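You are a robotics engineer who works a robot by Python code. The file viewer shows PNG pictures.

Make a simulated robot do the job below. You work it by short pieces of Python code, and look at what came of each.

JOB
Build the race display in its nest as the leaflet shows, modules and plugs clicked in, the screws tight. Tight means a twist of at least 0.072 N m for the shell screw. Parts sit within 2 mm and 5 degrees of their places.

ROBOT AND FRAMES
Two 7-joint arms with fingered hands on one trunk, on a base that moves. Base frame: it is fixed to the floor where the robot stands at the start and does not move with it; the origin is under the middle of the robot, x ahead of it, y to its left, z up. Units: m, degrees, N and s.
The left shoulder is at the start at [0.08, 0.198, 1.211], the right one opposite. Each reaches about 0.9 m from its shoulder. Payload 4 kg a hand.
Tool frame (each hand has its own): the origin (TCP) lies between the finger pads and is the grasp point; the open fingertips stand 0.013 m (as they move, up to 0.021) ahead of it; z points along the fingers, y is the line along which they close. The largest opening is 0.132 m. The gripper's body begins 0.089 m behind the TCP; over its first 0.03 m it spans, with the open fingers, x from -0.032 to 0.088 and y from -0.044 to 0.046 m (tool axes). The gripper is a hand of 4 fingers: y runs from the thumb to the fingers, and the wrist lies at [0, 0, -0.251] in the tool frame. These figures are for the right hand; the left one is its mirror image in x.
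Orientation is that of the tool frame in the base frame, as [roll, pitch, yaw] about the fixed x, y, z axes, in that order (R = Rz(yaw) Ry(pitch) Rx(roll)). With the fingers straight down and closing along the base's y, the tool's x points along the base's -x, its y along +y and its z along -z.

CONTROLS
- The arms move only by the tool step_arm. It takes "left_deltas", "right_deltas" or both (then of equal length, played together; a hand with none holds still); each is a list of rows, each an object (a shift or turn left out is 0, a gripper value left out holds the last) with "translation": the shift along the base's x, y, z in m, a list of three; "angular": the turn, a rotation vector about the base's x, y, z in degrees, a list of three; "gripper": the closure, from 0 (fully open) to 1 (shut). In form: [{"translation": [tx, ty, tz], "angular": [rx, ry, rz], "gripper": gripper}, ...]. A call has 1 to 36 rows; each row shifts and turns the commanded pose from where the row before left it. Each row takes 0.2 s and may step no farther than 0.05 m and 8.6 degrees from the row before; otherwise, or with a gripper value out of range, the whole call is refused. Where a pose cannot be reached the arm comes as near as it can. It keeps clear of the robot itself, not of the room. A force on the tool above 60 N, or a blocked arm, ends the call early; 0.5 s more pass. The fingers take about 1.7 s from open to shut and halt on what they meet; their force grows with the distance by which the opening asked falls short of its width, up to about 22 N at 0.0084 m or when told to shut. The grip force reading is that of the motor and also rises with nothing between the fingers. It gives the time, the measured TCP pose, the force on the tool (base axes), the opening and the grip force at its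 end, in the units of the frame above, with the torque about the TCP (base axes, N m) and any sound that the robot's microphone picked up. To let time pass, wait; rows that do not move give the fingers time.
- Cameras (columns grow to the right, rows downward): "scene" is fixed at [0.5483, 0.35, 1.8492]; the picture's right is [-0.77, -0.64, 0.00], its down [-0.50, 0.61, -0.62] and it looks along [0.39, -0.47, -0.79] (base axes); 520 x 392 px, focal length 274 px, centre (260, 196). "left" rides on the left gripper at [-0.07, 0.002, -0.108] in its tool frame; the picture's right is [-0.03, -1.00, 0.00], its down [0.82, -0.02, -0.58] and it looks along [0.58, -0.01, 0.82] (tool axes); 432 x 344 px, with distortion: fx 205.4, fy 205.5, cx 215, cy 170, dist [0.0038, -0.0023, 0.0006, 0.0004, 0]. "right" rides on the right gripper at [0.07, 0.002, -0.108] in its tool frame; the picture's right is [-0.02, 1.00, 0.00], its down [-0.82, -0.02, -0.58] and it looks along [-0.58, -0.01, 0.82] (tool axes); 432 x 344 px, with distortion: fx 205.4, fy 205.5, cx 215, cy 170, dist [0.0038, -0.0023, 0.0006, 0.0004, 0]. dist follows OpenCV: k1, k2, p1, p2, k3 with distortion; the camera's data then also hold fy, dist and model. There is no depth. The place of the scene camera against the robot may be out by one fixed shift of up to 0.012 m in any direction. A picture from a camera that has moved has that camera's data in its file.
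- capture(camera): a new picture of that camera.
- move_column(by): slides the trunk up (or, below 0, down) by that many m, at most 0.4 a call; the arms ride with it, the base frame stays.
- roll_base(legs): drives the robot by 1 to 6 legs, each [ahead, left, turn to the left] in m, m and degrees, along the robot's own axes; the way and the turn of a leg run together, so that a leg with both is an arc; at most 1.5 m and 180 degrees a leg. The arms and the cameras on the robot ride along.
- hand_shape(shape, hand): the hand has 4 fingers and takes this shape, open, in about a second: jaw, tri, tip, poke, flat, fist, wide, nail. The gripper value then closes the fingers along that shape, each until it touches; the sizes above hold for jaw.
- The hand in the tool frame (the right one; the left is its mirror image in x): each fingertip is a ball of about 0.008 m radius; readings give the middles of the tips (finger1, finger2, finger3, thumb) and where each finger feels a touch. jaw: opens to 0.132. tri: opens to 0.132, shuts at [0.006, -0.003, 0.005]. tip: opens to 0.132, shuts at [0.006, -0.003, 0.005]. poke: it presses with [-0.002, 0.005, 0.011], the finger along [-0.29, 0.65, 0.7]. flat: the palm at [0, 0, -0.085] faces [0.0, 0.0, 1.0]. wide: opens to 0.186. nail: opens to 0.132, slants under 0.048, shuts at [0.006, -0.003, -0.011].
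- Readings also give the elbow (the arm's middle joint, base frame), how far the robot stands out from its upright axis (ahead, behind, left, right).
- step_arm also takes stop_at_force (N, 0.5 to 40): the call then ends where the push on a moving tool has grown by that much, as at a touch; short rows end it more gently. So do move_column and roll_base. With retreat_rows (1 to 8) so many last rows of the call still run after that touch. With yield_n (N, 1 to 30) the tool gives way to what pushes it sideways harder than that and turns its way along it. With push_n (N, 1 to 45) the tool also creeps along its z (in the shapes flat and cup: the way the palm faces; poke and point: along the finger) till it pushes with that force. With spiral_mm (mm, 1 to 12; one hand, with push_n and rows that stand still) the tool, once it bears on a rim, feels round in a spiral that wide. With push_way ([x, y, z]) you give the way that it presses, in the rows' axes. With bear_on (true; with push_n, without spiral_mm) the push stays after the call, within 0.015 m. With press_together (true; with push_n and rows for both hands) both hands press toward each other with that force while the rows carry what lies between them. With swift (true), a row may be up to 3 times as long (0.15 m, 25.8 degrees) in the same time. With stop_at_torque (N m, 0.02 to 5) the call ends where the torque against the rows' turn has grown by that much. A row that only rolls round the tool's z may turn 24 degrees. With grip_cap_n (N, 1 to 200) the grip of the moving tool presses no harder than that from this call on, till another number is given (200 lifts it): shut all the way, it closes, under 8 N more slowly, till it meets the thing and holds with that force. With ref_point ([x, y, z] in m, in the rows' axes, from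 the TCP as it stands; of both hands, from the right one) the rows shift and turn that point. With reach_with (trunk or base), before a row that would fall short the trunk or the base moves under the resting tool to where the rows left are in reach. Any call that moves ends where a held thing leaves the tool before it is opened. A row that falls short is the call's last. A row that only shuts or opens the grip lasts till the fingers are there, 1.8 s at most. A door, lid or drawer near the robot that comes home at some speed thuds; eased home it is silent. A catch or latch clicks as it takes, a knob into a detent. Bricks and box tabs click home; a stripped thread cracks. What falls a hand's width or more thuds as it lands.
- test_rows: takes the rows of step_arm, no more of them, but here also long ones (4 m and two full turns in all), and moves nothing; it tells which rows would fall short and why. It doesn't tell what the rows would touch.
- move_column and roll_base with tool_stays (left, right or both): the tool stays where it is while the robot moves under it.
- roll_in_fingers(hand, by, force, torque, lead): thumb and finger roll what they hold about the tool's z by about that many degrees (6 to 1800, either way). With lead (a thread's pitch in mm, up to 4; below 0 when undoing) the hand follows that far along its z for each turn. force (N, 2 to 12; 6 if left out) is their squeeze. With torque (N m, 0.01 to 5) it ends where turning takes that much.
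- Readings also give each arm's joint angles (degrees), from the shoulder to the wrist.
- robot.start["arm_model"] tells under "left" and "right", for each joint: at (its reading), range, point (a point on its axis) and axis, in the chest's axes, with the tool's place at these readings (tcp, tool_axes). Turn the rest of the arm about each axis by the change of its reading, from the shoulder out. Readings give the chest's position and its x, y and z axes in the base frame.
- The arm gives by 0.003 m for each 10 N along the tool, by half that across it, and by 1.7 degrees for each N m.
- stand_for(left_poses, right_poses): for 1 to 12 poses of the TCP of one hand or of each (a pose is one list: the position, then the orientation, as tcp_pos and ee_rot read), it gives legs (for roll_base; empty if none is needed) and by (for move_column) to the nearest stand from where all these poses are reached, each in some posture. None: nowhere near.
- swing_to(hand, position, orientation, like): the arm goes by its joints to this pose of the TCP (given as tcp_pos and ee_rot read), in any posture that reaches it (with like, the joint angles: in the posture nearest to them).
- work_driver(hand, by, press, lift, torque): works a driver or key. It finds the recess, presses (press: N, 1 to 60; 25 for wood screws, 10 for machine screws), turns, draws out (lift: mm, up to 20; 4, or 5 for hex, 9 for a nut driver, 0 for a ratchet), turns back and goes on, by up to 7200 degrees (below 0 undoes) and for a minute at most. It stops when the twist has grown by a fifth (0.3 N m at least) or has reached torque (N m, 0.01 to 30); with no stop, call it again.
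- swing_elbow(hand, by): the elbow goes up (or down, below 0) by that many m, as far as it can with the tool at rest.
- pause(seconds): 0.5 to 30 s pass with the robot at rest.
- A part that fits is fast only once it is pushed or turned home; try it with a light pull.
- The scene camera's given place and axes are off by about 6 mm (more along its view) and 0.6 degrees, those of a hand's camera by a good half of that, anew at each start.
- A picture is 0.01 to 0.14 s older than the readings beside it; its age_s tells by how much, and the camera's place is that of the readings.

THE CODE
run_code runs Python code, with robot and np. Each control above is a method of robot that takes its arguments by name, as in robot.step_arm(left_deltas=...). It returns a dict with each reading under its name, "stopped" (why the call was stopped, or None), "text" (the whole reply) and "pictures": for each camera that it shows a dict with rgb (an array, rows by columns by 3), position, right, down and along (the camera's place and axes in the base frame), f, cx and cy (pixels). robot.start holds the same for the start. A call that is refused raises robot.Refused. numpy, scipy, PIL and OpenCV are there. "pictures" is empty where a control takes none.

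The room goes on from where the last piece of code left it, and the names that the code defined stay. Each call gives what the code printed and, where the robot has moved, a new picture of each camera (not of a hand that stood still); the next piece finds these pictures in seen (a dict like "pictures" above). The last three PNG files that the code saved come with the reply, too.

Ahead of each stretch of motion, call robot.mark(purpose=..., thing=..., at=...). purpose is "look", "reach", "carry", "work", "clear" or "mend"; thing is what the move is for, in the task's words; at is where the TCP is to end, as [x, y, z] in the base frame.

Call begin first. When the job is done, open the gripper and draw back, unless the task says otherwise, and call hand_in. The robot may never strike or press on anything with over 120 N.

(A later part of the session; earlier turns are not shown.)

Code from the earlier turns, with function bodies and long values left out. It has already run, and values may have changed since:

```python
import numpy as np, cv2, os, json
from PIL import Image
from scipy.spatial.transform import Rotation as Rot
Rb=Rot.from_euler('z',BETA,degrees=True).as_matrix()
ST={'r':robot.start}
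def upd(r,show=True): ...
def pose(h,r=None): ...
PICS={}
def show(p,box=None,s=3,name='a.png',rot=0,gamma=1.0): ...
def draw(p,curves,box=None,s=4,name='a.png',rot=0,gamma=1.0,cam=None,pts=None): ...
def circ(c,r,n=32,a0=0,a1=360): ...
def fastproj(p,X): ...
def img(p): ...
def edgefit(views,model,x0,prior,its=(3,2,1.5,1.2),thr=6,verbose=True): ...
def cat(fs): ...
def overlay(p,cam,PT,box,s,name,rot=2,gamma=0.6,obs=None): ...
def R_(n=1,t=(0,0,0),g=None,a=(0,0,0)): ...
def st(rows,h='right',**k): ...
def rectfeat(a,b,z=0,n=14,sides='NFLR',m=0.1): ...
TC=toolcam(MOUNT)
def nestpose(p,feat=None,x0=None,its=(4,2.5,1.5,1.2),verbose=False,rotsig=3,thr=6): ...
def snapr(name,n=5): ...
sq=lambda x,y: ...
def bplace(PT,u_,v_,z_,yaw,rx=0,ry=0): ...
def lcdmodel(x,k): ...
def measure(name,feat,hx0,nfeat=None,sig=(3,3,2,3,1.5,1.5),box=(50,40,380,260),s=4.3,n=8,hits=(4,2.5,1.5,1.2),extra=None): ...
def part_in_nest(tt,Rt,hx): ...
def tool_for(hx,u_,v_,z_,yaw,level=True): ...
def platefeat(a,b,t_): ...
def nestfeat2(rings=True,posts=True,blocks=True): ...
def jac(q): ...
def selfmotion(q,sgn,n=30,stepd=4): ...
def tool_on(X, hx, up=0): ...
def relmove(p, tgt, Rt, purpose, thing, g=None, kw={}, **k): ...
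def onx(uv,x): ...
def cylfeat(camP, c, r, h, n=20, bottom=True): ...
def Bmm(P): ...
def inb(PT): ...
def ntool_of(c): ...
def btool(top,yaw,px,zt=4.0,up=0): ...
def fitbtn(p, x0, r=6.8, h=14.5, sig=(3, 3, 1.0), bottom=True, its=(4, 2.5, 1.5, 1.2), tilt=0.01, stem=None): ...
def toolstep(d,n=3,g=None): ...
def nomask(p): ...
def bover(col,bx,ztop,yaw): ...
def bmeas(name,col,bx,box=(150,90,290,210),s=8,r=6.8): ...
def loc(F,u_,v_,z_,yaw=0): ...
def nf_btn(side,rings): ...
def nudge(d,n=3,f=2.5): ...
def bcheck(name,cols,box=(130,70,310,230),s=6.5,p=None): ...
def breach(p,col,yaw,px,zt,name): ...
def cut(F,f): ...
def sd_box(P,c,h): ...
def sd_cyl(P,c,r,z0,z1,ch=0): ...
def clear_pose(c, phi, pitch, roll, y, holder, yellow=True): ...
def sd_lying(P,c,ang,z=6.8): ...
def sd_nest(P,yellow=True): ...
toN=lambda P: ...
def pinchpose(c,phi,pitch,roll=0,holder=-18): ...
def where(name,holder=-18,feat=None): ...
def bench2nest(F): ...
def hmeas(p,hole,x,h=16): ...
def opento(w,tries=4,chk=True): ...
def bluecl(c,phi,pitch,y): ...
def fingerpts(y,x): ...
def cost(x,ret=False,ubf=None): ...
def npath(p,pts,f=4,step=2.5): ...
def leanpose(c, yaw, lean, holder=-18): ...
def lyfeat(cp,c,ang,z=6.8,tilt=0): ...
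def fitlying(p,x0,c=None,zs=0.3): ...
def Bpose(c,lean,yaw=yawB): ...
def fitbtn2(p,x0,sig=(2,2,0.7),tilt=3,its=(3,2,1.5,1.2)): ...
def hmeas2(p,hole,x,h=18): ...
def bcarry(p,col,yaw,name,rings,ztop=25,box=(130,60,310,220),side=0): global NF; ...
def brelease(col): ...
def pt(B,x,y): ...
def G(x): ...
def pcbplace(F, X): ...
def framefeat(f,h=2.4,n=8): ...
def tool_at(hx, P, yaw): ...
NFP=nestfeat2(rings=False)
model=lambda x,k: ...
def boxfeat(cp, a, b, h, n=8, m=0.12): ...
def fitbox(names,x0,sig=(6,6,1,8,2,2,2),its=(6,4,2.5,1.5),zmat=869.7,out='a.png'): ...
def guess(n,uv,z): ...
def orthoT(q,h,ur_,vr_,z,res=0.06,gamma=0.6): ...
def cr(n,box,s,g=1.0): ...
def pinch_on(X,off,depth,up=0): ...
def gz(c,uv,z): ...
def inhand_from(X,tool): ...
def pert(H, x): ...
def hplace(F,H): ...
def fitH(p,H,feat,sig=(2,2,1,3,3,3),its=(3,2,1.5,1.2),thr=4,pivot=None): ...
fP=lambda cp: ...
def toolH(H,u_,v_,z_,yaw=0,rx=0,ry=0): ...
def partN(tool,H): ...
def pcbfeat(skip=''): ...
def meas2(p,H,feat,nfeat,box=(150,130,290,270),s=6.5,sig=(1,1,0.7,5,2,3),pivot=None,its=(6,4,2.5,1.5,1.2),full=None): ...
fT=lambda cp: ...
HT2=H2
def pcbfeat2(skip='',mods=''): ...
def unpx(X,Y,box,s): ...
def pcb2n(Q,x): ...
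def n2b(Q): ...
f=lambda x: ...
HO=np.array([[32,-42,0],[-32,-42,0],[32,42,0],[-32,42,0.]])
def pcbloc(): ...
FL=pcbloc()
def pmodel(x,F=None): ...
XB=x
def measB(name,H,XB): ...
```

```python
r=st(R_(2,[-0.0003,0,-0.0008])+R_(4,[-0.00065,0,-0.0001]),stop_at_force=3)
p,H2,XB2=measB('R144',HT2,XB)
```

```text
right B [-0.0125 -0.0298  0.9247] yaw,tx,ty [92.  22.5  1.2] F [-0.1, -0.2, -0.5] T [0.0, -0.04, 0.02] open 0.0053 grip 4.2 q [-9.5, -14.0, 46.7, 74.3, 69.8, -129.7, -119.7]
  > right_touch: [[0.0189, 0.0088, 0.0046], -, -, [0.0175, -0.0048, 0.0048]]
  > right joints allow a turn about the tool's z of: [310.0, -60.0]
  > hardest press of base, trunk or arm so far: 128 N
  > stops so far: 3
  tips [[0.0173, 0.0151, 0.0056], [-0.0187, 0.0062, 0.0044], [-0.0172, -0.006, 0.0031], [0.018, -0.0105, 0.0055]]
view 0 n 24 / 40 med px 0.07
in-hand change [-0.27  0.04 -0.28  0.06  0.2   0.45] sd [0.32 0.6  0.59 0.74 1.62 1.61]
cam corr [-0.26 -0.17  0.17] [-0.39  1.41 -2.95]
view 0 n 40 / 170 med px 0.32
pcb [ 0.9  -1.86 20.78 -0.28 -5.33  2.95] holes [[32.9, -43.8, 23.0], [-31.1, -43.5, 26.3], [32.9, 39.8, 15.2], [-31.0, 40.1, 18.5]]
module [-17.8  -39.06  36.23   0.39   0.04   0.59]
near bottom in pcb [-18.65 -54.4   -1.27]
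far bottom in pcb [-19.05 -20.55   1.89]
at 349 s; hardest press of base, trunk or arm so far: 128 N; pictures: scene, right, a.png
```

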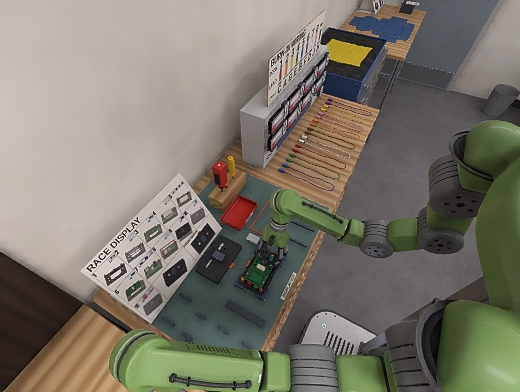

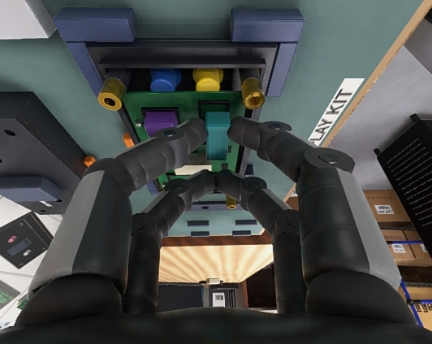

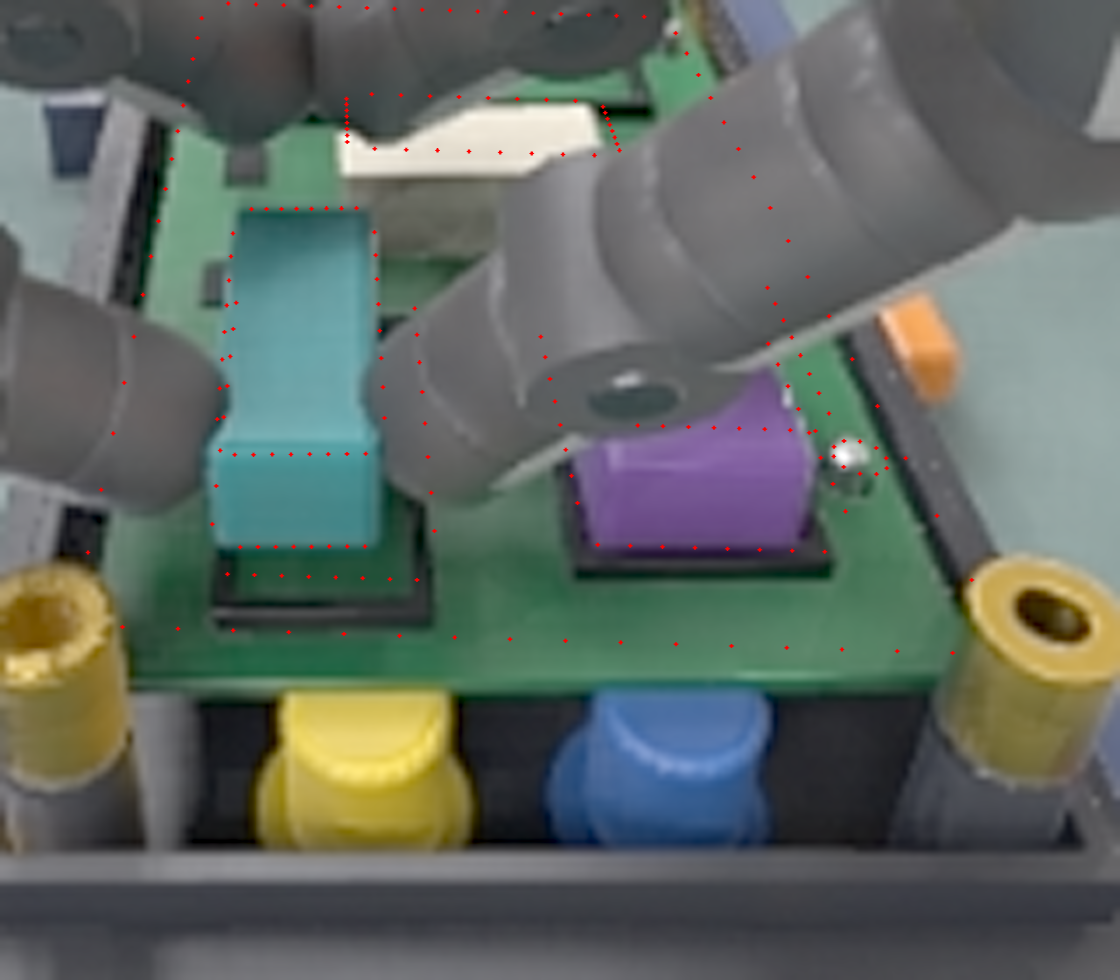

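```python
p,H2,XB2=measB('R145',HT2,[0,0,18.2,0,0,0])
```

```text
view 0 n 24 / 40 med px 0.07
in-hand change [-0.28  0.04 -0.28  0.06  0.21  0.46] sd [0.32 0.6  0.59 0.73 1.62 1.61]
cam corr [-0.54 -0.64  0.07] [ 0.5  -0.56 -1.95]
view 0 n 77 / 170 med px 0.34
pcb [ 0.12 -0.74 18.29  0.72 -0.84 -0.  ] holes [[32.6, -42.3, 18.9], [-31.3, -43.1, 18.9], [31.6, 41.6, 17.7], [-32.4, 40.8, 17.7]]
module [-18.01 -39.47  36.22   0.45   0.08   0.48]
near bottom in pcb [-18.78 -55.58   6.4 ]
far bottom in pcb [-18.63 -21.58   6.94]
at 349 s; hardest press of base, trunk or arm so far: 128 N; pictures: a.png
```

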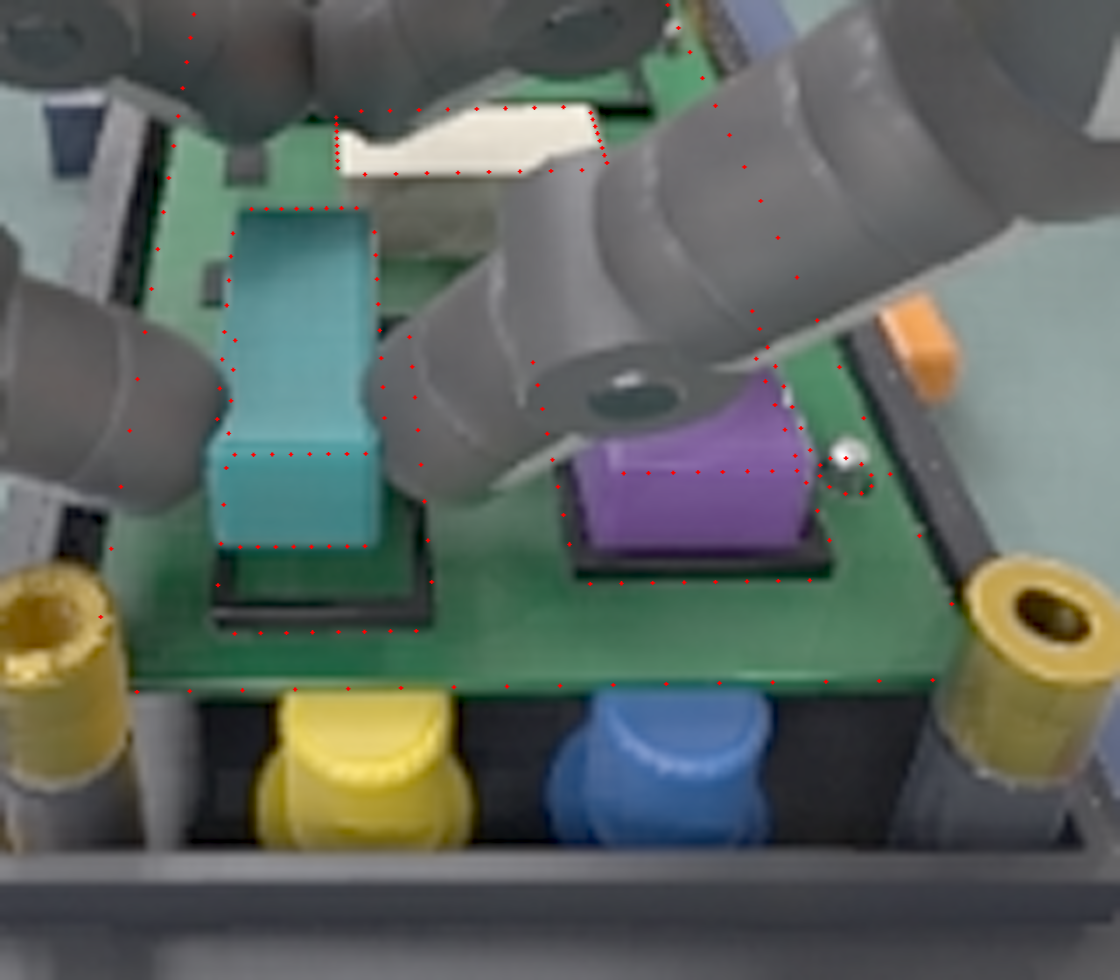

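```python
robot.mark(purpose='carry',thing='teal module',at=[float(x) for x in pose('right')[0]+Rb@np.array([0.002,0,-0.007])])
r=nudge([1.7,-0.5,-3.0])
p,H2,XB2=measB('R146',HT2,[0,0,18.2,0,0,0])
```

```text
right B [-0.0122 -0.0294  0.9211] yaw,tx,ty [92.1 22.5  1.4] F [0.2, -0.2, 0.7] T [-0.04, -0.03, -0.01] open 0.0053 grip 4.0 q [-9.4, -13.5, 46.1, 74.0, 69.4, -129.2, -120.2]
  > right_touch: [[0.0192, 0.0095, 0.0048], -, -, [0.0173, -0.0053, 0.0051]]
  > right joints allow a turn about the tool's z of: [310.0, -60.0]
  > hardest press of base, trunk or arm so far: 128 N
  > stops so far: 3
  tips [[0.0173, 0.0151, 0.0056], [-0.0187, 0.0062, 0.0044], [-0.0172, -0.006, 0.0031], [0.018, -0.0105, 0.0055]]
view 0 n 24 / 40 med px 0.04
in-hand change [-0.3  -0.11 -0.1  -0.21 -0.11 -0.37] sd [0.29 0.61 0.61 0.81 1.59 1.51]
cam corr [-0.08 -0.71  0.36] [ 1.03 -0.24 -1.69]
view 0 n 68 / 170 med px 0.20
pcb [-0.01 -1.76 18.7   0.59 -0.78  0.4 ] holes [[32.4, -43.4, 19.1], [-31.6, -44.1, 19.5], [31.5, 40.6, 17.9], [-32.4, 39.9, 18.4]]
module [-16.67 -39.78  33.83  -0.35  -0.23   0.27]
near bottom in pcb [-17.41 -54.94   3.62]
far bottom in pcb [-16.85 -20.95   3.96]
at 350 s; hardest press of base, trunk or arm so far: 128 N; pictures: scene, a.png
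```

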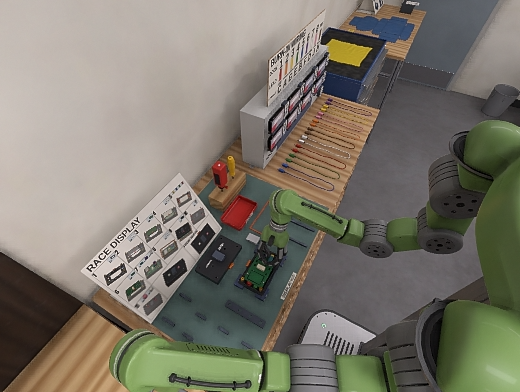

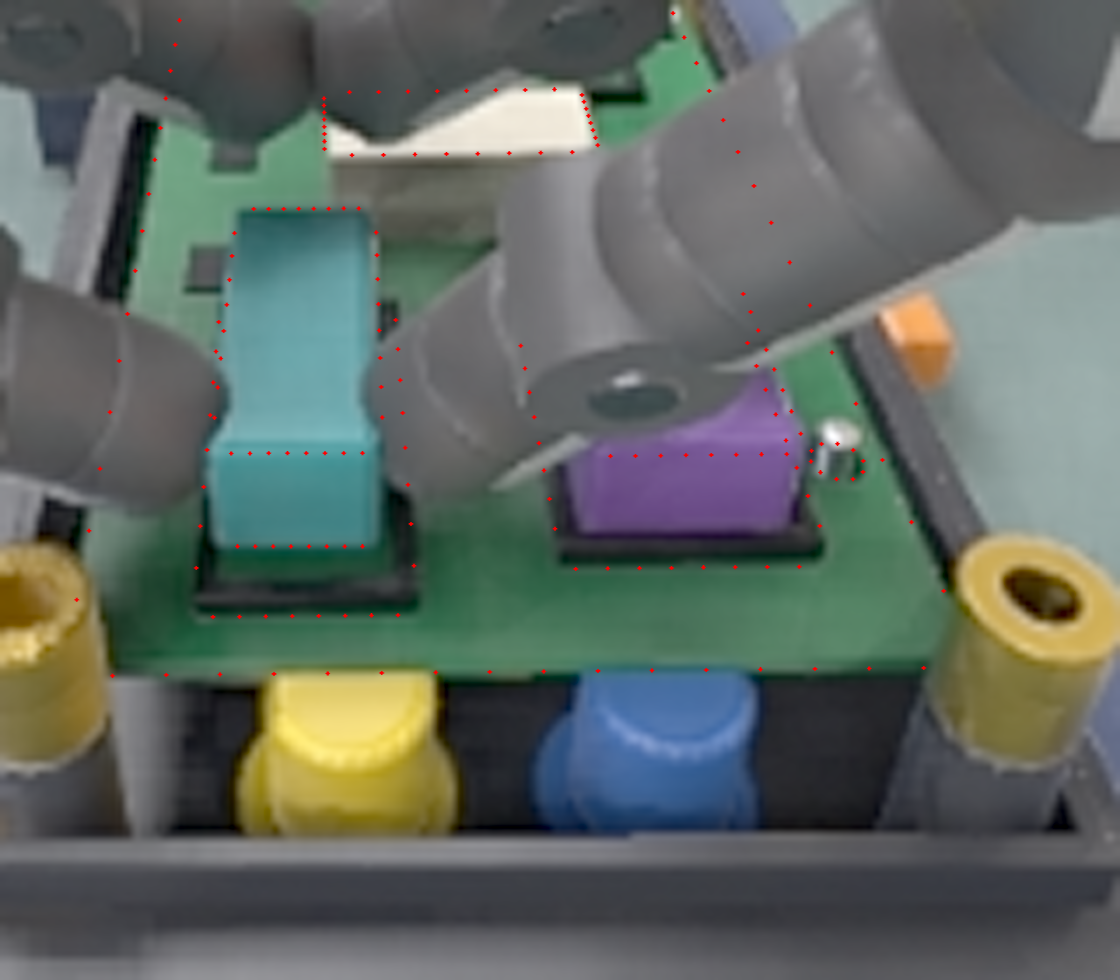

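```python
robot.mark(purpose='work',thing='teal module',at=[float(x) for x in pose('right')[0]+Rb@np.array([0,0,-0.005])])
r=st(R_(2,[0.0001,-0.00025,-0.0008])+R_(5,[0,0,-0.001]),stop_at_force=2.5)
p,H2,XB2=measB('R147',HT2,[0,0,18.2,0,0,0])
```

```text
STOPPED: stopped in row 7 (right hand): the force on the tool changed by as much as was asked; the commanded pose now lies on the row's line, as far along as the tool got
right B [-0.0102 -0.0302  0.9182] yaw,tx,ty [92.1 22.5  1.4] F [0.6, 0.0, 0.2] T [-0.03, 0.03, 0.01] open 0.0053 grip 5.2 q [-9.4, -13.2, 45.5, 73.8, 68.9, -128.5, -121.0]
  > right_touch: [[0.019, 0.01, 0.0057], -, -, [0.0186, -0.0045, 0.0047]]
  > right joints allow a turn about the tool's z of: [310.0, -60.0]
  > hardest press of base, trunk or arm so far: 128 N
  > stops so far: 3
  > stopped in row 7 (right hand): the force on the tool changed by as much as was asked; the commanded pose now lies on the row's line, as far along as the tool got
  tips [[0.0179, 0.0164, 0.0062], [-0.0187, 0.0062, 0.0044], [-0.0172, -0.006, 0.0031], [0.018, -0.0105, 0.0055]]
view 0 n 28 / 40 med px 0.13
in-hand change [-0.57 -0.25  1.11  0.73  0.15  0.98] sd [0.26 0.6  0.59 0.79 1.61 1.54]
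cam corr [-0.22 -0.57  0.06] [ 0.78 -0.6  -0.64]
view 0 n 52 / 170 med px 0.20
pcb [-0.11 -0.58 18.52  0.83 -0.32 -0.  ] holes [[32.5, -42.1, 18.8], [-31.5, -43.0, 18.8], [31.3, 41.9, 18.3], [-32.7, 41.0, 18.3]]
module [-16.17 -40.39  31.25   1.1    0.72   0.51]
near bottom in pcb [-16.65 -56.45   1.5 ]
far bottom in pcb [-16.81 -22.45   2.12]
at 352 s; hardest press of base, trunk or arm so far: 128 N; pictures: scene, right, a.png
```

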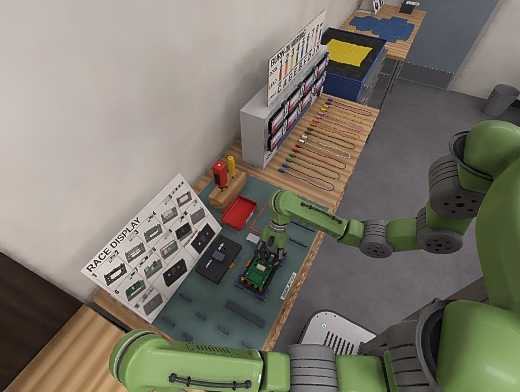

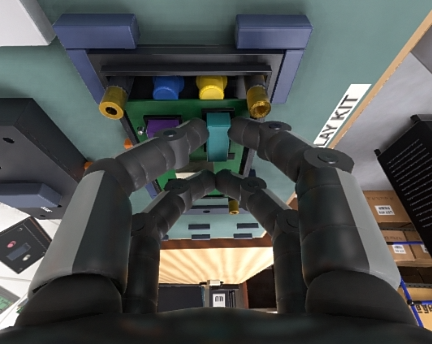

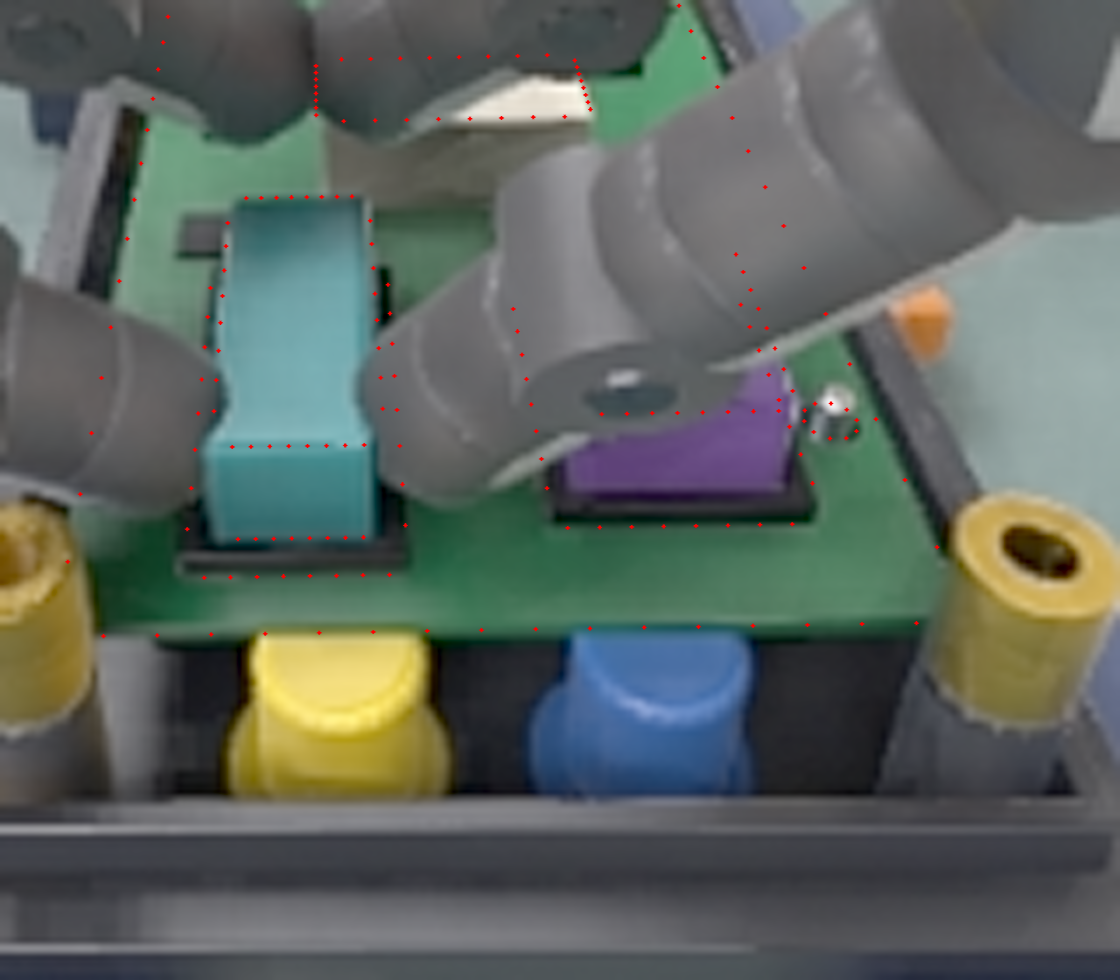

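```python
def orthoV(p,cam,ur_,zr,v,res=0.05,gamma=0.6):
    us=np.arange(ur_[0],ur_[1],res); zs=np.arange(zr[1],zr[0],-res); Z,U=np.meshgrid(zs,us,indexing='ij')
    P=n2b(np.c_[U.ravel(),np.full(U.size,v),Z.ravel()]); uv=fastproj(cam,P).reshape(U.shape+(2,)).astype(np.float32)
    im=cv2.remap(img(p),uv[...,0],uv[...,1],cv2.INTER_CUBIC); im=(np.clip(im/255,0,1)**gamma*255).astype(np.uint8).copy()
    for z in np.arange(np.ceil(zr[0]/2)*2,zr[1],2):
        r_=int(round((zr[1]-z)/res)); cv2.putText(im,'%d'%z,(2,r_+4),0,0.45,(255,255,0),1)
        for a in np.arange(np.ceil(ur_[0]/2)*2,ur_[1],2): cv2.circle(im,(int(round((a-ur_[0])/res)),r_),1,(255,255,0),-1)
    for a in np.arange(np.ceil(ur_[0]/4)*4,ur_[1],4): cv2.putText(im,'%d'%a,(int(round((a-ur_[0])/res))-10,12),0,0.4,(255,255,0),1)
    return im
a=orthoV(PICS['R147'],PICS['R147']['ncam'],(-30,-2),(12,36),-56.9); b=orthoV(PICS['R146'],PICS['R146']['ncam'],(2,30),(12,36),-52)
a2=orthoV(PICS['R146'],PICS['R146']['ncam'],(-30,-2),(12,36),-56.9); b2=orthoV(PICS['R147'],PICS['R147']['ncam'],(2,30),(12,36),-52)
Image.fromarray(np.vstack([np.hstack([a,b2]),np.hstack([a2,b])])).save('a.png')
```

```text
at 352 s; hardest press of base, trunk or arm so far: 128 N; pictures: a.png
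```

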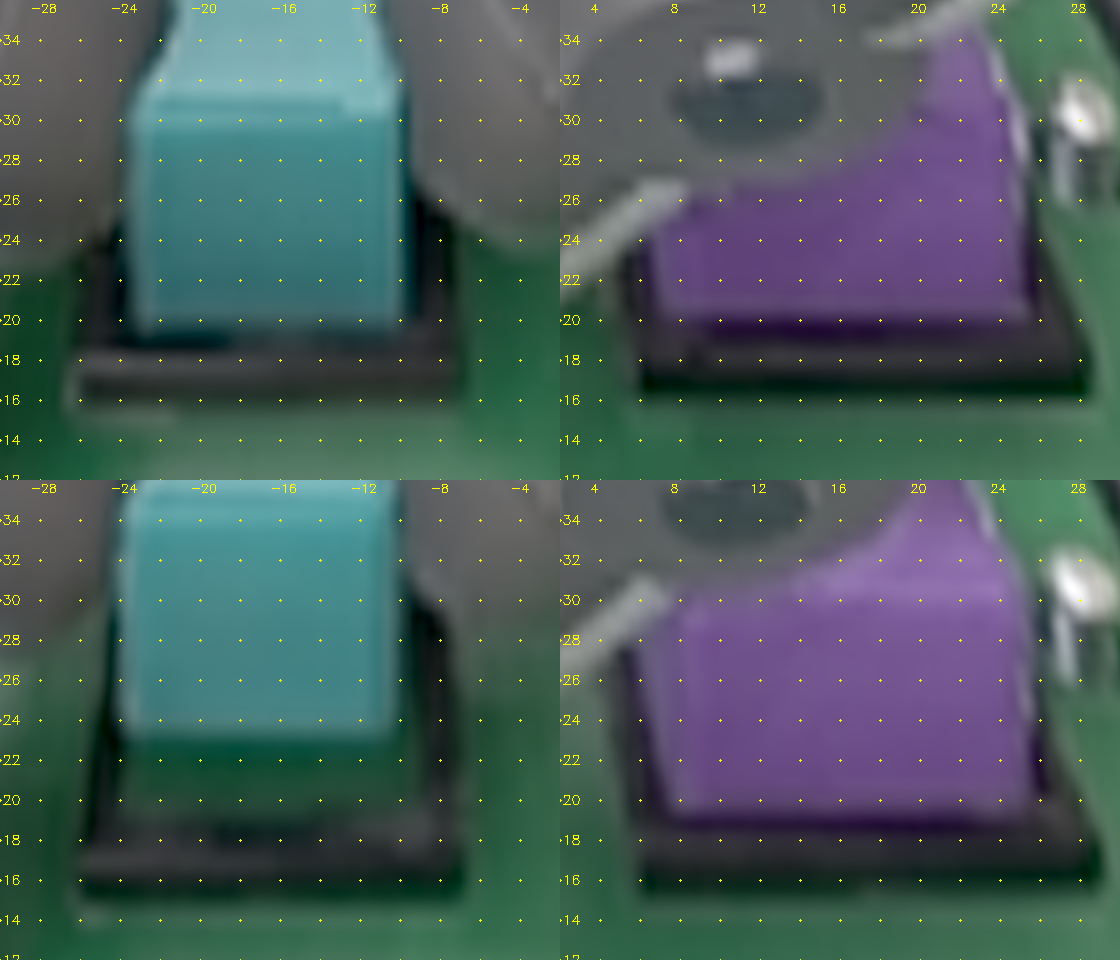

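```python
r=opento(0.018)
print(r['right_fingertips'],r['right_contact_force'])
p=snapr('R148',6); show(p,(100,50,260,190),7,'a.png',rot=2,gamma=0.6)
```

```text
pairs open 19.6 18.0 touch [None, None, None, [0.0199, -0.0237, 0.0038]]
[[0.0177, 0.0193, 0.0046], [-0.0185, 0.0165, 0.0045], [-0.0181, -0.0175, 0.005], [0.0181, -0.0163, 0.0034]] [-4.5, -1.0, 2.1]
at 353 s; hardest press of base, trunk or arm so far: 128 N; pictures: scene, right, a.png
```

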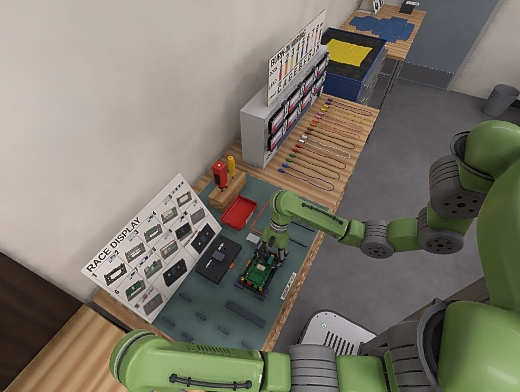

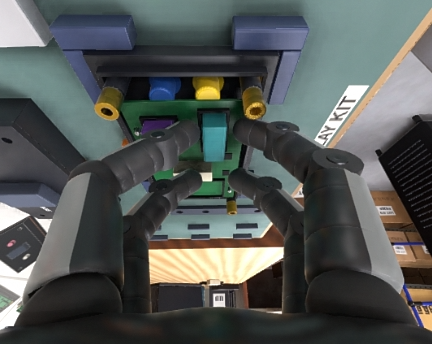

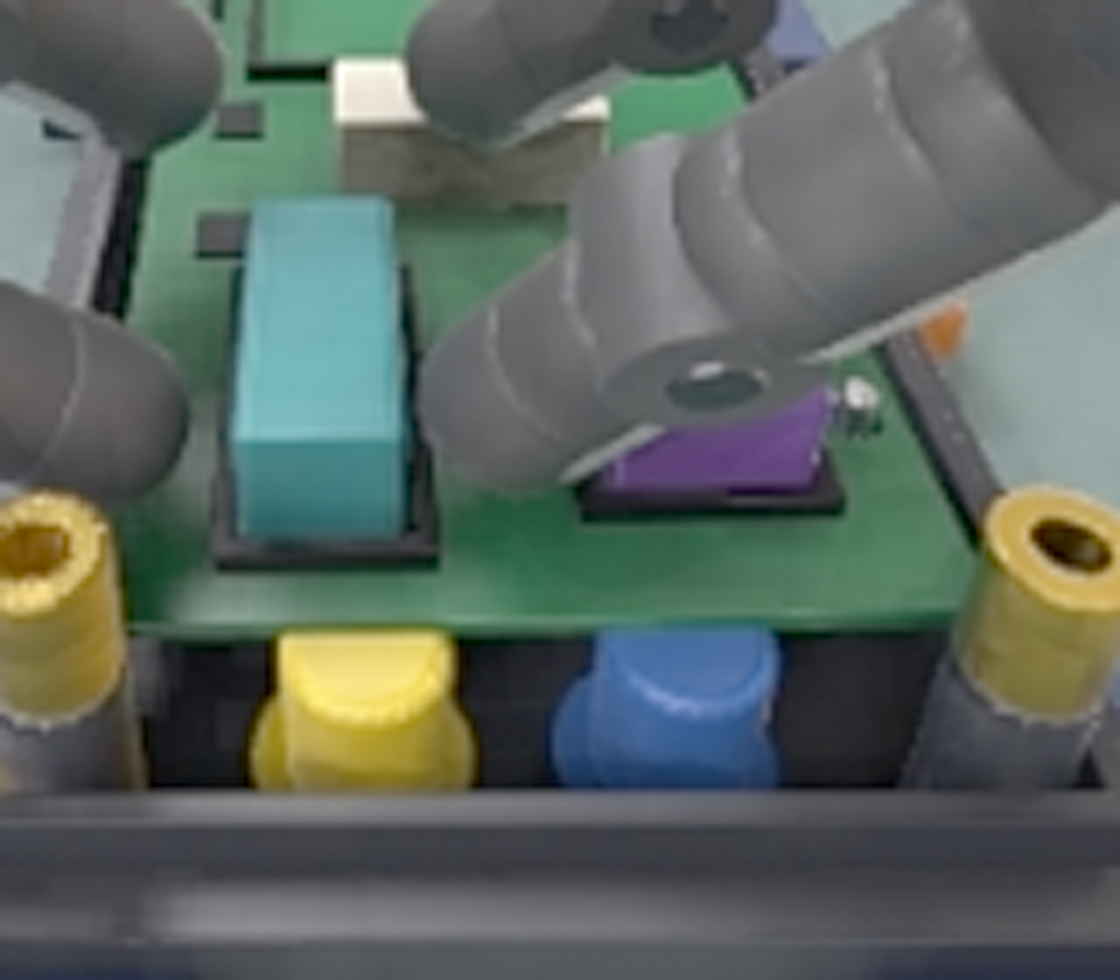

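```python
def ncam(p,feat=None):
    c,x,sd,o,PT=nestpose(p,feat or NFP,its=(4,2.5,1.5,1.2),verbose=True,thr=4); p['ncam']=c; p['ntool']=ntool_of(c); print('cam corr',(Rb.T@x[:3]).round(2),(Rb.T@x[3:]).round(2))
    p['ntips']=np.array([toN(p['ntool'][0]+p['ntool'][1]@t_) for t_ in p['tips']]); print('tips',p['ntips'].round(1).tolist()); return c
ncam(p)
mid=toN(p['ntool'][0]+p['ntool'][1]@np.array([0.018,0,0.005])); print(mid)
d=(np.array([-16.8,-38,43.5])-mid)/1000
robot.mark(purpose='work',thing='teal module',at=[float(x) for x in pose('right')[0]+Rb@d])
rows=R_(1,[0,0,0.004])+R_(1,[0,d[1]*0.1,0.007])+R_(1,[d[0]*0.5,d[1]*0.5,d[2]-0.011])+R_(1,[d[0]*0.5,d[1]*0.4,0],g=1.0)+R_(4,g=1.0)
r=st(rows,grip_cap_n=10)
p=snapr('R149',6); ncam(p); show(p,(100,50,260,190),7,'a.png',rot=2,gamma=0.6)
```

```text
view 0 n 98 / 192 med px 0.40
cam corr [-1.09 -0.61 -0.11] [ 2.49 -0.95 -2.18]
tips [[-35.2, -51.2, 29.1], [-33.6, -17.8, 43.1], [0.4, -16.8, 42.4], [0.4, -50.8, 30.0]]
[-15.9571 -50.6717  28.5446]
right B [-0.0122 -0.0183  0.9317] yaw,tx,ty [92.  22.6  1. ] F [-0.3, -0.6, 0.1] T [0.02, 0.01, -0.01] open 0.0 grip 10.0 q [-11.0, -13.9, 47.6, 74.2, 69.8, -129.7, -118.0]
  > left_mean force: [0.27, 0.27, 0.08]
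  > right_mean force: [-0.14, -0.12, 0.02]
  > right joints allow a turn about the tool's z of: [310.0, -60.0]
  > heard: snap
  > hardest press of base, trunk or arm so far: 128 N
  > stops so far: 3
  tips [[0.018, 0.0068, 0.0053], [-0.0182, 0.0045, 0.0053], [-0.0176, -0.0069, 0.0047], [0.019, -0.0036, 0.0044]]
view 0 n 62 / 192 med px 0.26
cam corr [ 0.2  -0.27 -0.06] [-0.24 -1.04 -2.45]
tips [[-21.8, -39.3, 42.5], [-20.6, -5.8, 56.4], [-9.2, -6.2, 56.7], [-11.3, -40.2, 42.9]]
at 355 s; hardest press of base, trunk or arm so far: 128 N; pictures: scene, right, a.png
```

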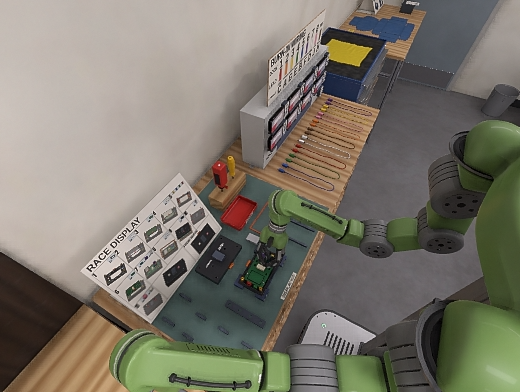

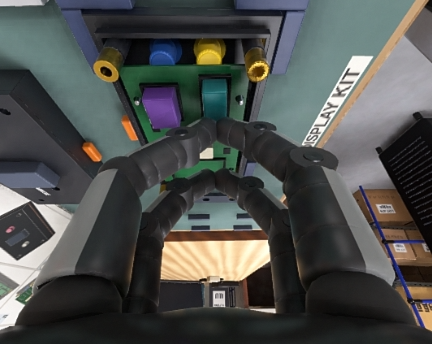

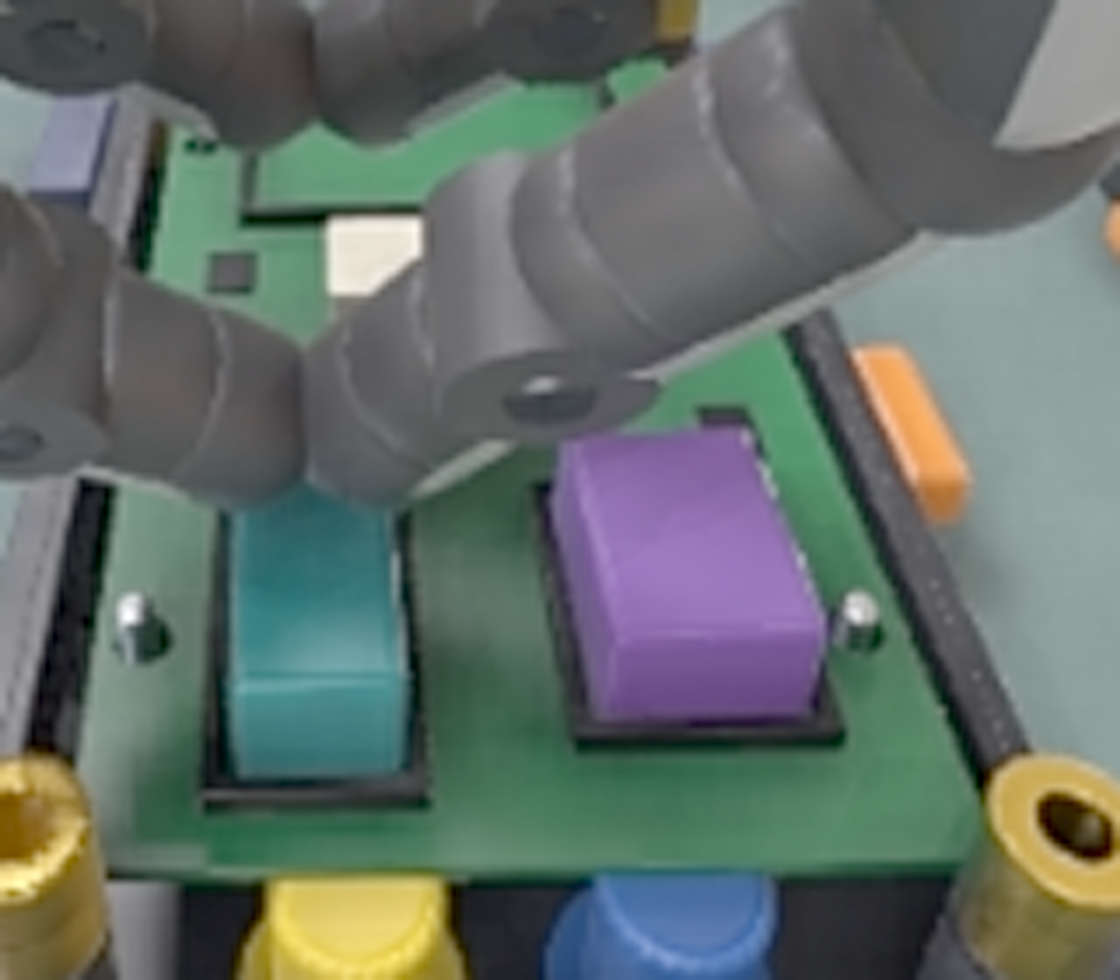

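```python
def fitpcb(p,x0=(0,0,18.2,0,0,0),extra=None,its=(4,3,2,1.5,1.2),bx=(100,50,260,190)):
    c=p['ncam']; x0=np.array(x0,float); F=FL if extra is None else cat([FL,extra])
    x,sd,obs=edgefit([(p,lambda x:c)],lambda x,k:pmodel(x,F),x0,lambda x:(x-x0)/np.array([1,1,2,1,3,1.5]),its=its,thr=4); print('pcb',x.round(2),sd.round(2),'holes',pcb2n(HO,x).round(1).tolist())
    overlay(p,c,pmodel(x,F),bx,7,'a.png'); return x
ex=cat([circ([-32,-42,0],2.4,10),circ([-32,42,0],2.4,10),loc(rectfeat(26.1,18.3,0,8,'R',m=0.08),0,40,0)])
XB=fitpcb(p,extra=ex)
XB=fitpcb(p,x0=(0,0,20.5,0,3.5,0),extra=ex)
pl_=robot.capture(camera='left')['pictures']['left']; show(pl_,(170,215,250,295),10,'b.png',rot=0,gamma=0.7)
show(p,(215,155,250,185),24,'c.png',rot=2,gamma=0.6)
```

```text
view 0 n 109 / 198 med px 0.32
pcb [ 0.18 -1.36 18.62  0.58 -0.65 -0.74] [0.17 0.22 0.26 0.26 0.3  0.45] holes [[32.6, -43.0, 19.5], [-31.4, -43.7, 18.7], [31.8, 41.0, 18.6], [-32.2, 40.3, 17.7]]
view 0 n 110 / 198 med px 0.32
pcb [ 0.17 -1.35 18.73  0.58 -0.54 -0.76] [0.17 0.22 0.27 0.26 0.3  0.45] holes [[32.6, -43.0, 19.5], [-31.4, -43.7, 18.7], [31.7, 41.0, 18.8], [-32.2, 40.3, 17.9]]
at 355 s; hardest press of base, trunk or arm so far: 128 N; pictures: a.png, b.png, c.png
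```

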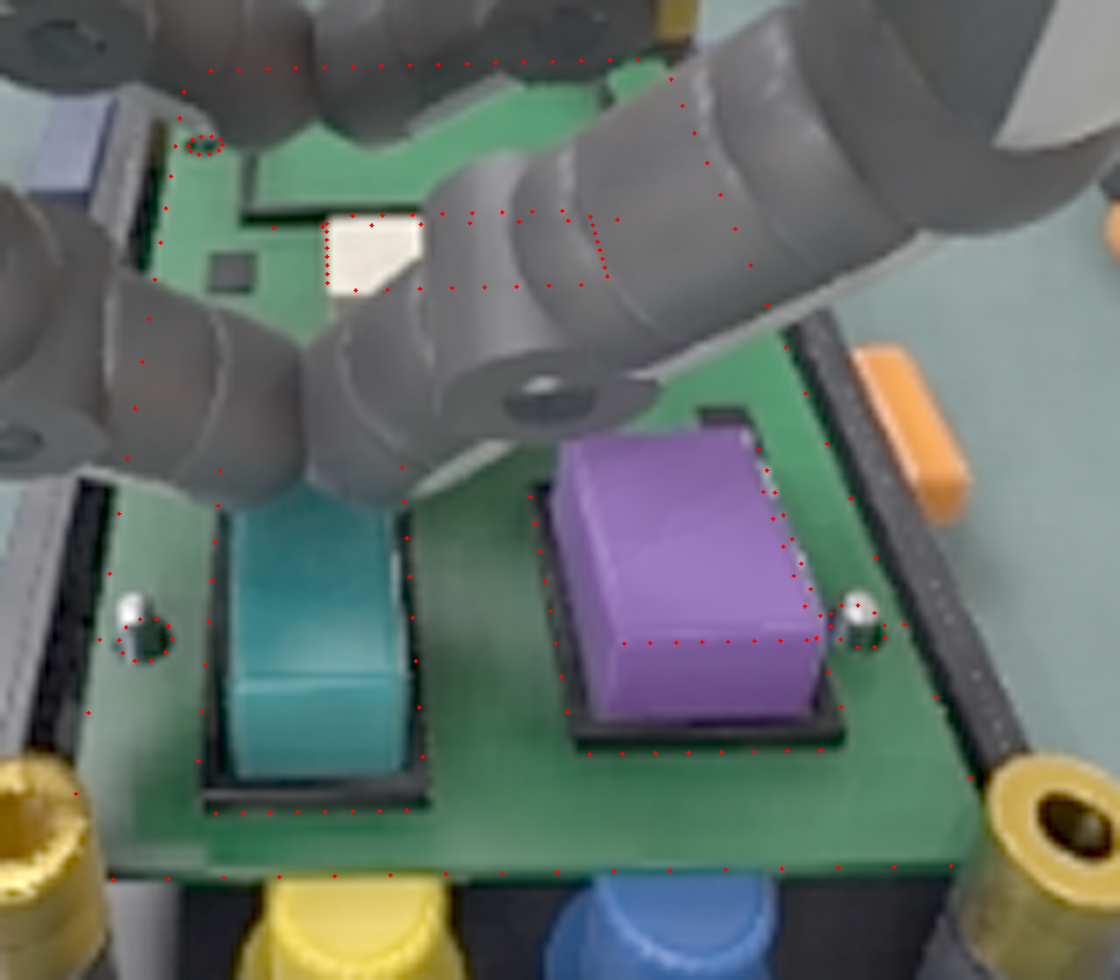

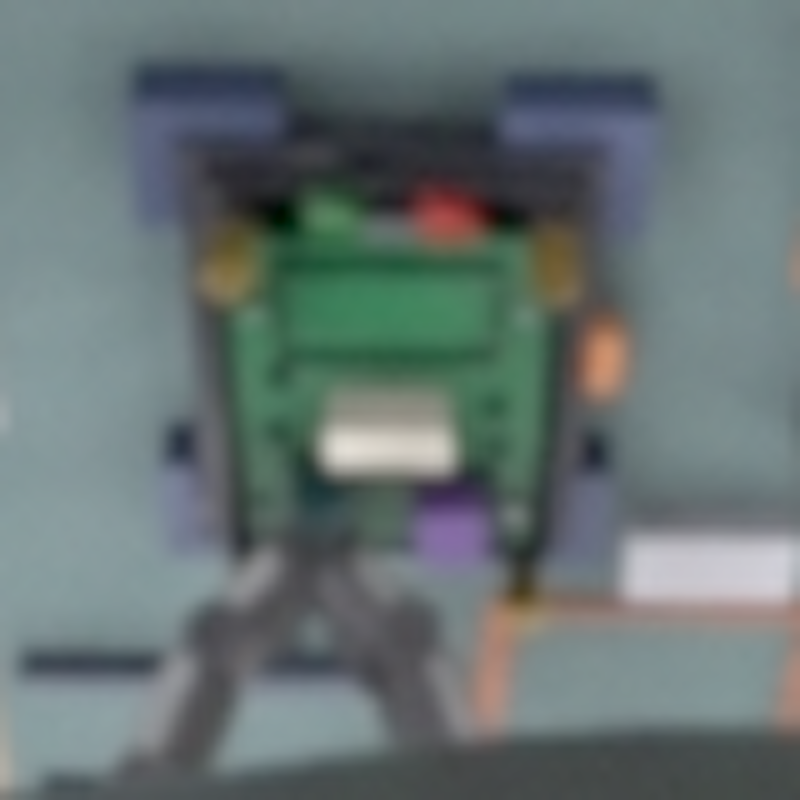

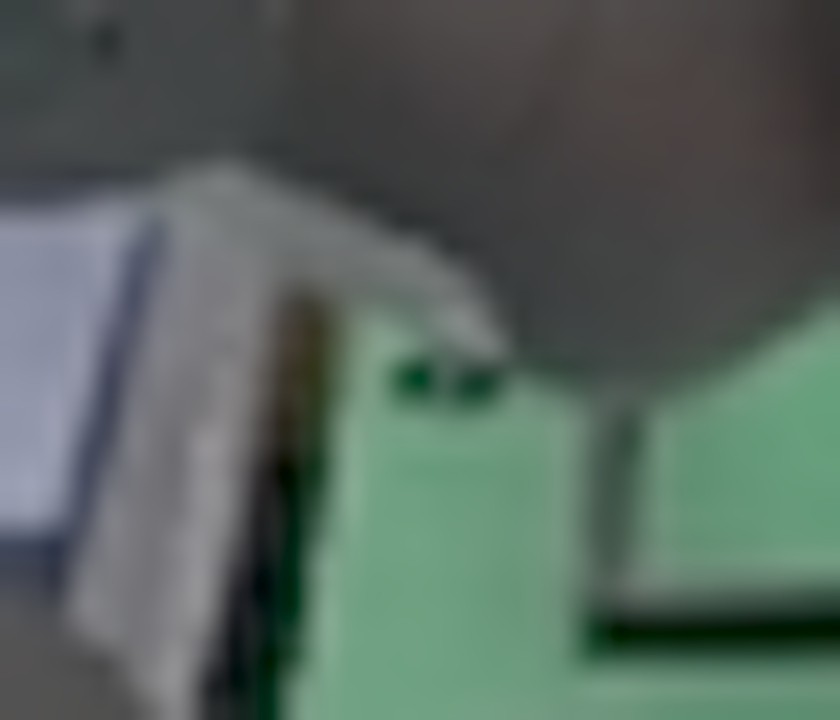

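```python
_upd0=upd
def upd(r,show=True):
    ST['r']=r
    if r.get('stopped'): print('STOPPED:',r['stopped'])
    if r.get('heard'): print('HEARD:',r['heard'])
    return r
r=st(R_(2,[0,0.0002,-0.0012],g=1.0)+R_(8,g=1.0),push_n=13,push_way=[0,0,-1])
p=snapr('R150',6); ncam(p); show(p,(100,50,260,190),7,'a.png',rot=2,gamma=0.6)
```

```text
HEARD: snap
right B [-0.011  -0.0174  0.9288] yaw,tx,ty [92.1 22.4  0.7] F [-2.8, 0.5, 12.6] T [-0.2, 0.06, -0.04] open 0.0 grip 9.7 q [-11.1, -13.2, 46.6, 73.9, 68.7, -128.4, -119.1]
  > left_mean force: [0.08, 0.23, 0.06]
  > right_mean force: [-2.91, -0.57, 13.31]
  > right_touch: [[0.021, 0.0041, 0.0094], -, -, -]
  > right joints allow a turn about the tool's z of: [310.0, -60.0]
  > heard: snap
  > hardest press of base, trunk or arm so far: 128 N
  > stops so far: 3
  tips [[0.018, 0.0072, 0.0037], [-0.0182, 0.0045, 0.0053], [-0.0176, -0.0069, 0.0047], [0.019, -0.0036, 0.0044]]
view 0 n 66 / 192 med px 0.33
cam corr [-1.67 -0.96 -0.92] [-0.94 -3.25 -1.09]
tips [[-21.7, -39.2, 39.6], [-20.3, -5.1, 51.9], [-8.9, -5.4, 52.3], [-10.9, -39.5, 38.7]]
at 358 s; hardest press of base, trunk or arm so far: 128 N; pictures: scene, right, a.png
```

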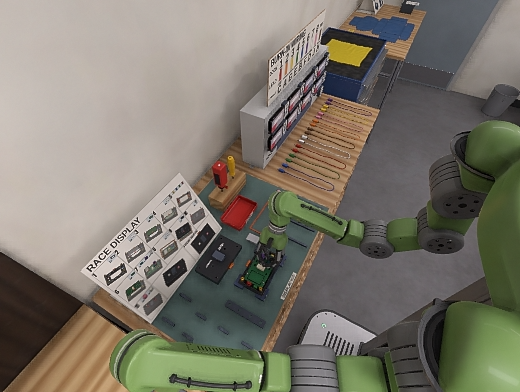

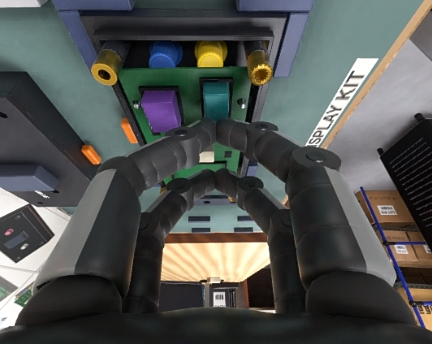

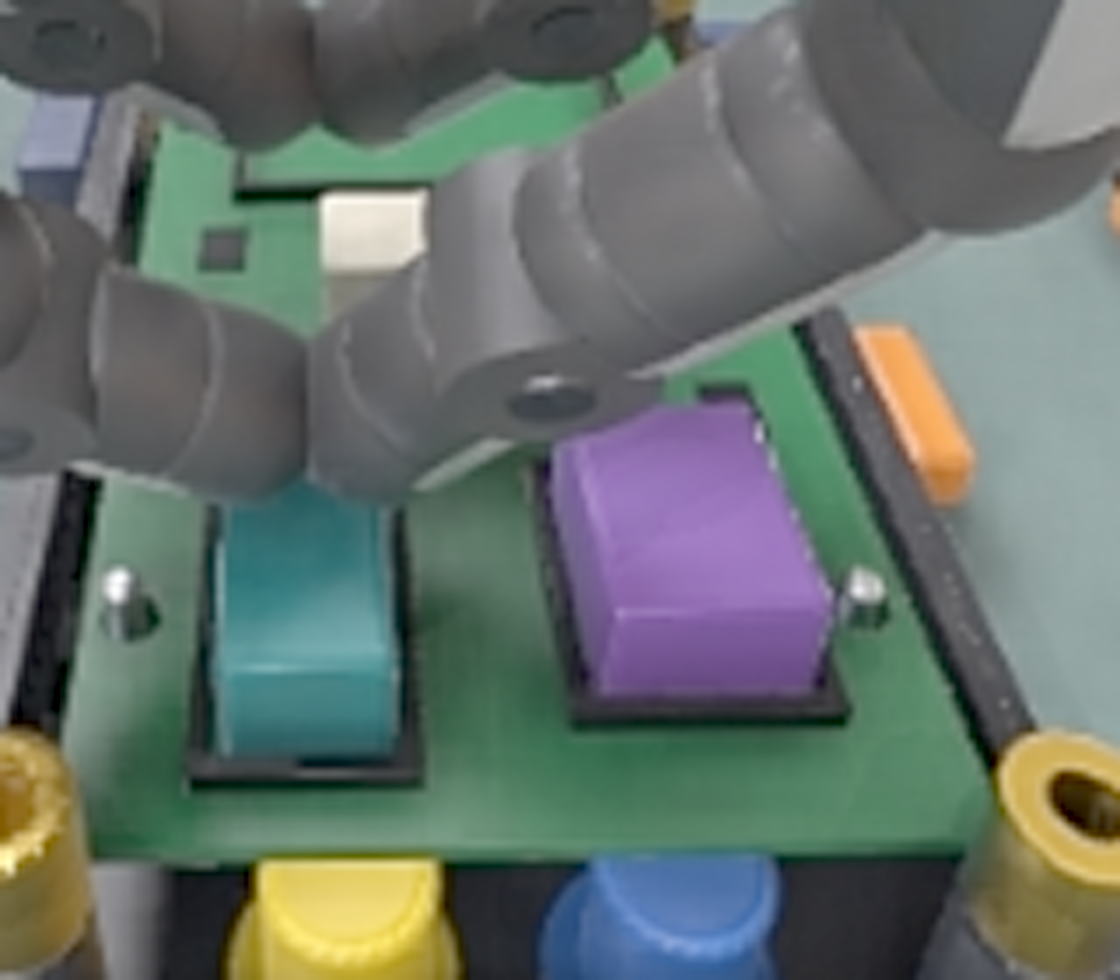

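```python
robot.mark(purpose='work',thing='purple module',at=[float(x) for x in pose('right')[0]+Rb@np.array([0.032,0,0])])
rows=R_(1,[0,0,0.005])+R_(1,[0.006,0,0.004])+R_(1,[0.018,0,0.001])+R_(1,[0.0075,0,-0.002])+R_(1,[0,0,-0.002])
r=st(rows)
p=snapr('R151',6); ncam(p)
a=np.rot90(draw(p,[],(130,50,290,190),3.5,None,0,0.6),2)
if abs(p['ntips'][[0,3],0].mean()-15.7)<3:
    r=st(R_(1,[0,0,-0.001],g=1.0)+R_(8,g=1.0),push_n=14,push_way=[0,0,-1])
    p=snapr('R152',6); ncam(p)
    b=np.rot90(draw(p,[],(130,50,290,190),3.5,None,0,0.6),2); Image.fromarray(np.hstack([a,b])).save('a.png')
```

```text
right B [ 0.0201 -0.0186  0.9293] yaw,tx,ty [92.1 22.5  1.1] F [0.8, 0.1, 0.9] T [-0.04, -0.04, -0.01] open 0.0 grip 10.0 q [-10.3, -6.6, 44.6, 68.3, 68.4, -127.8, -120.6]
  > right joints allow a turn about the tool's z of: [310.0, -60.0]
  > hardest press of base, trunk or arm so far: 128 N
  > stops so far: 3
  tips [[0.018, 0.0072, 0.0037], [-0.0176, 0.0052, 0.0056], [-0.0173, -0.0061, 0.0063], [0.019, -0.0036, 0.0044]]
view 0 n 61 / 192 med px 0.25
cam corr [-0.69  0.25 -0.98] [ 0.39 -2.71 -0.16]
tips [[9.4, -39.4, 40.9], [10.1, -5.7, 52.8], [21.4, -5.3, 52.0], [20.2, -39.6, 39.9]]
right B [ 0.0209 -0.0177  0.9284] yaw,tx,ty [92.1 22.3  0.6] F [-2.5, -1.0, 14.1] T [-0.23, 0.02, -0.01] open 0.0 grip 9.7 q [-10.3, -6.2, 44.1, 68.2, 67.8, -127.1, -121.1]
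  > left_mean force: [-0.12, -0.15, -0.04]
  > right_mean force: [-1.92, -1.0, 13.48]
  > right joints allow a turn about the tool's z of: [310.0, -50.0]
  > hardest press of base, trunk or arm so far: 128 N
  > stops so far: 3
  tips [[0.0184, 0.008, 0.0033], [-0.0176, 0.0052, 0.0056], [-0.0173, -0.0061, 0.0063], [0.0182, -0.0033, 0.0042]]
view 0 n 62 / 192 med px 0.19
cam corr [-0.6  -0.87 -0.3 ] [ 0.58 -2.92 -0.59]
tips [[9.6, -39.7, 40.3], [11.1, -5.4, 51.9], [22.4, -5.0, 51.2], [20.9, -38.7, 39.6]]
at 361 s; hardest press of base, trunk or arm so far: 128 N; pictures: scene, right, a.png
```

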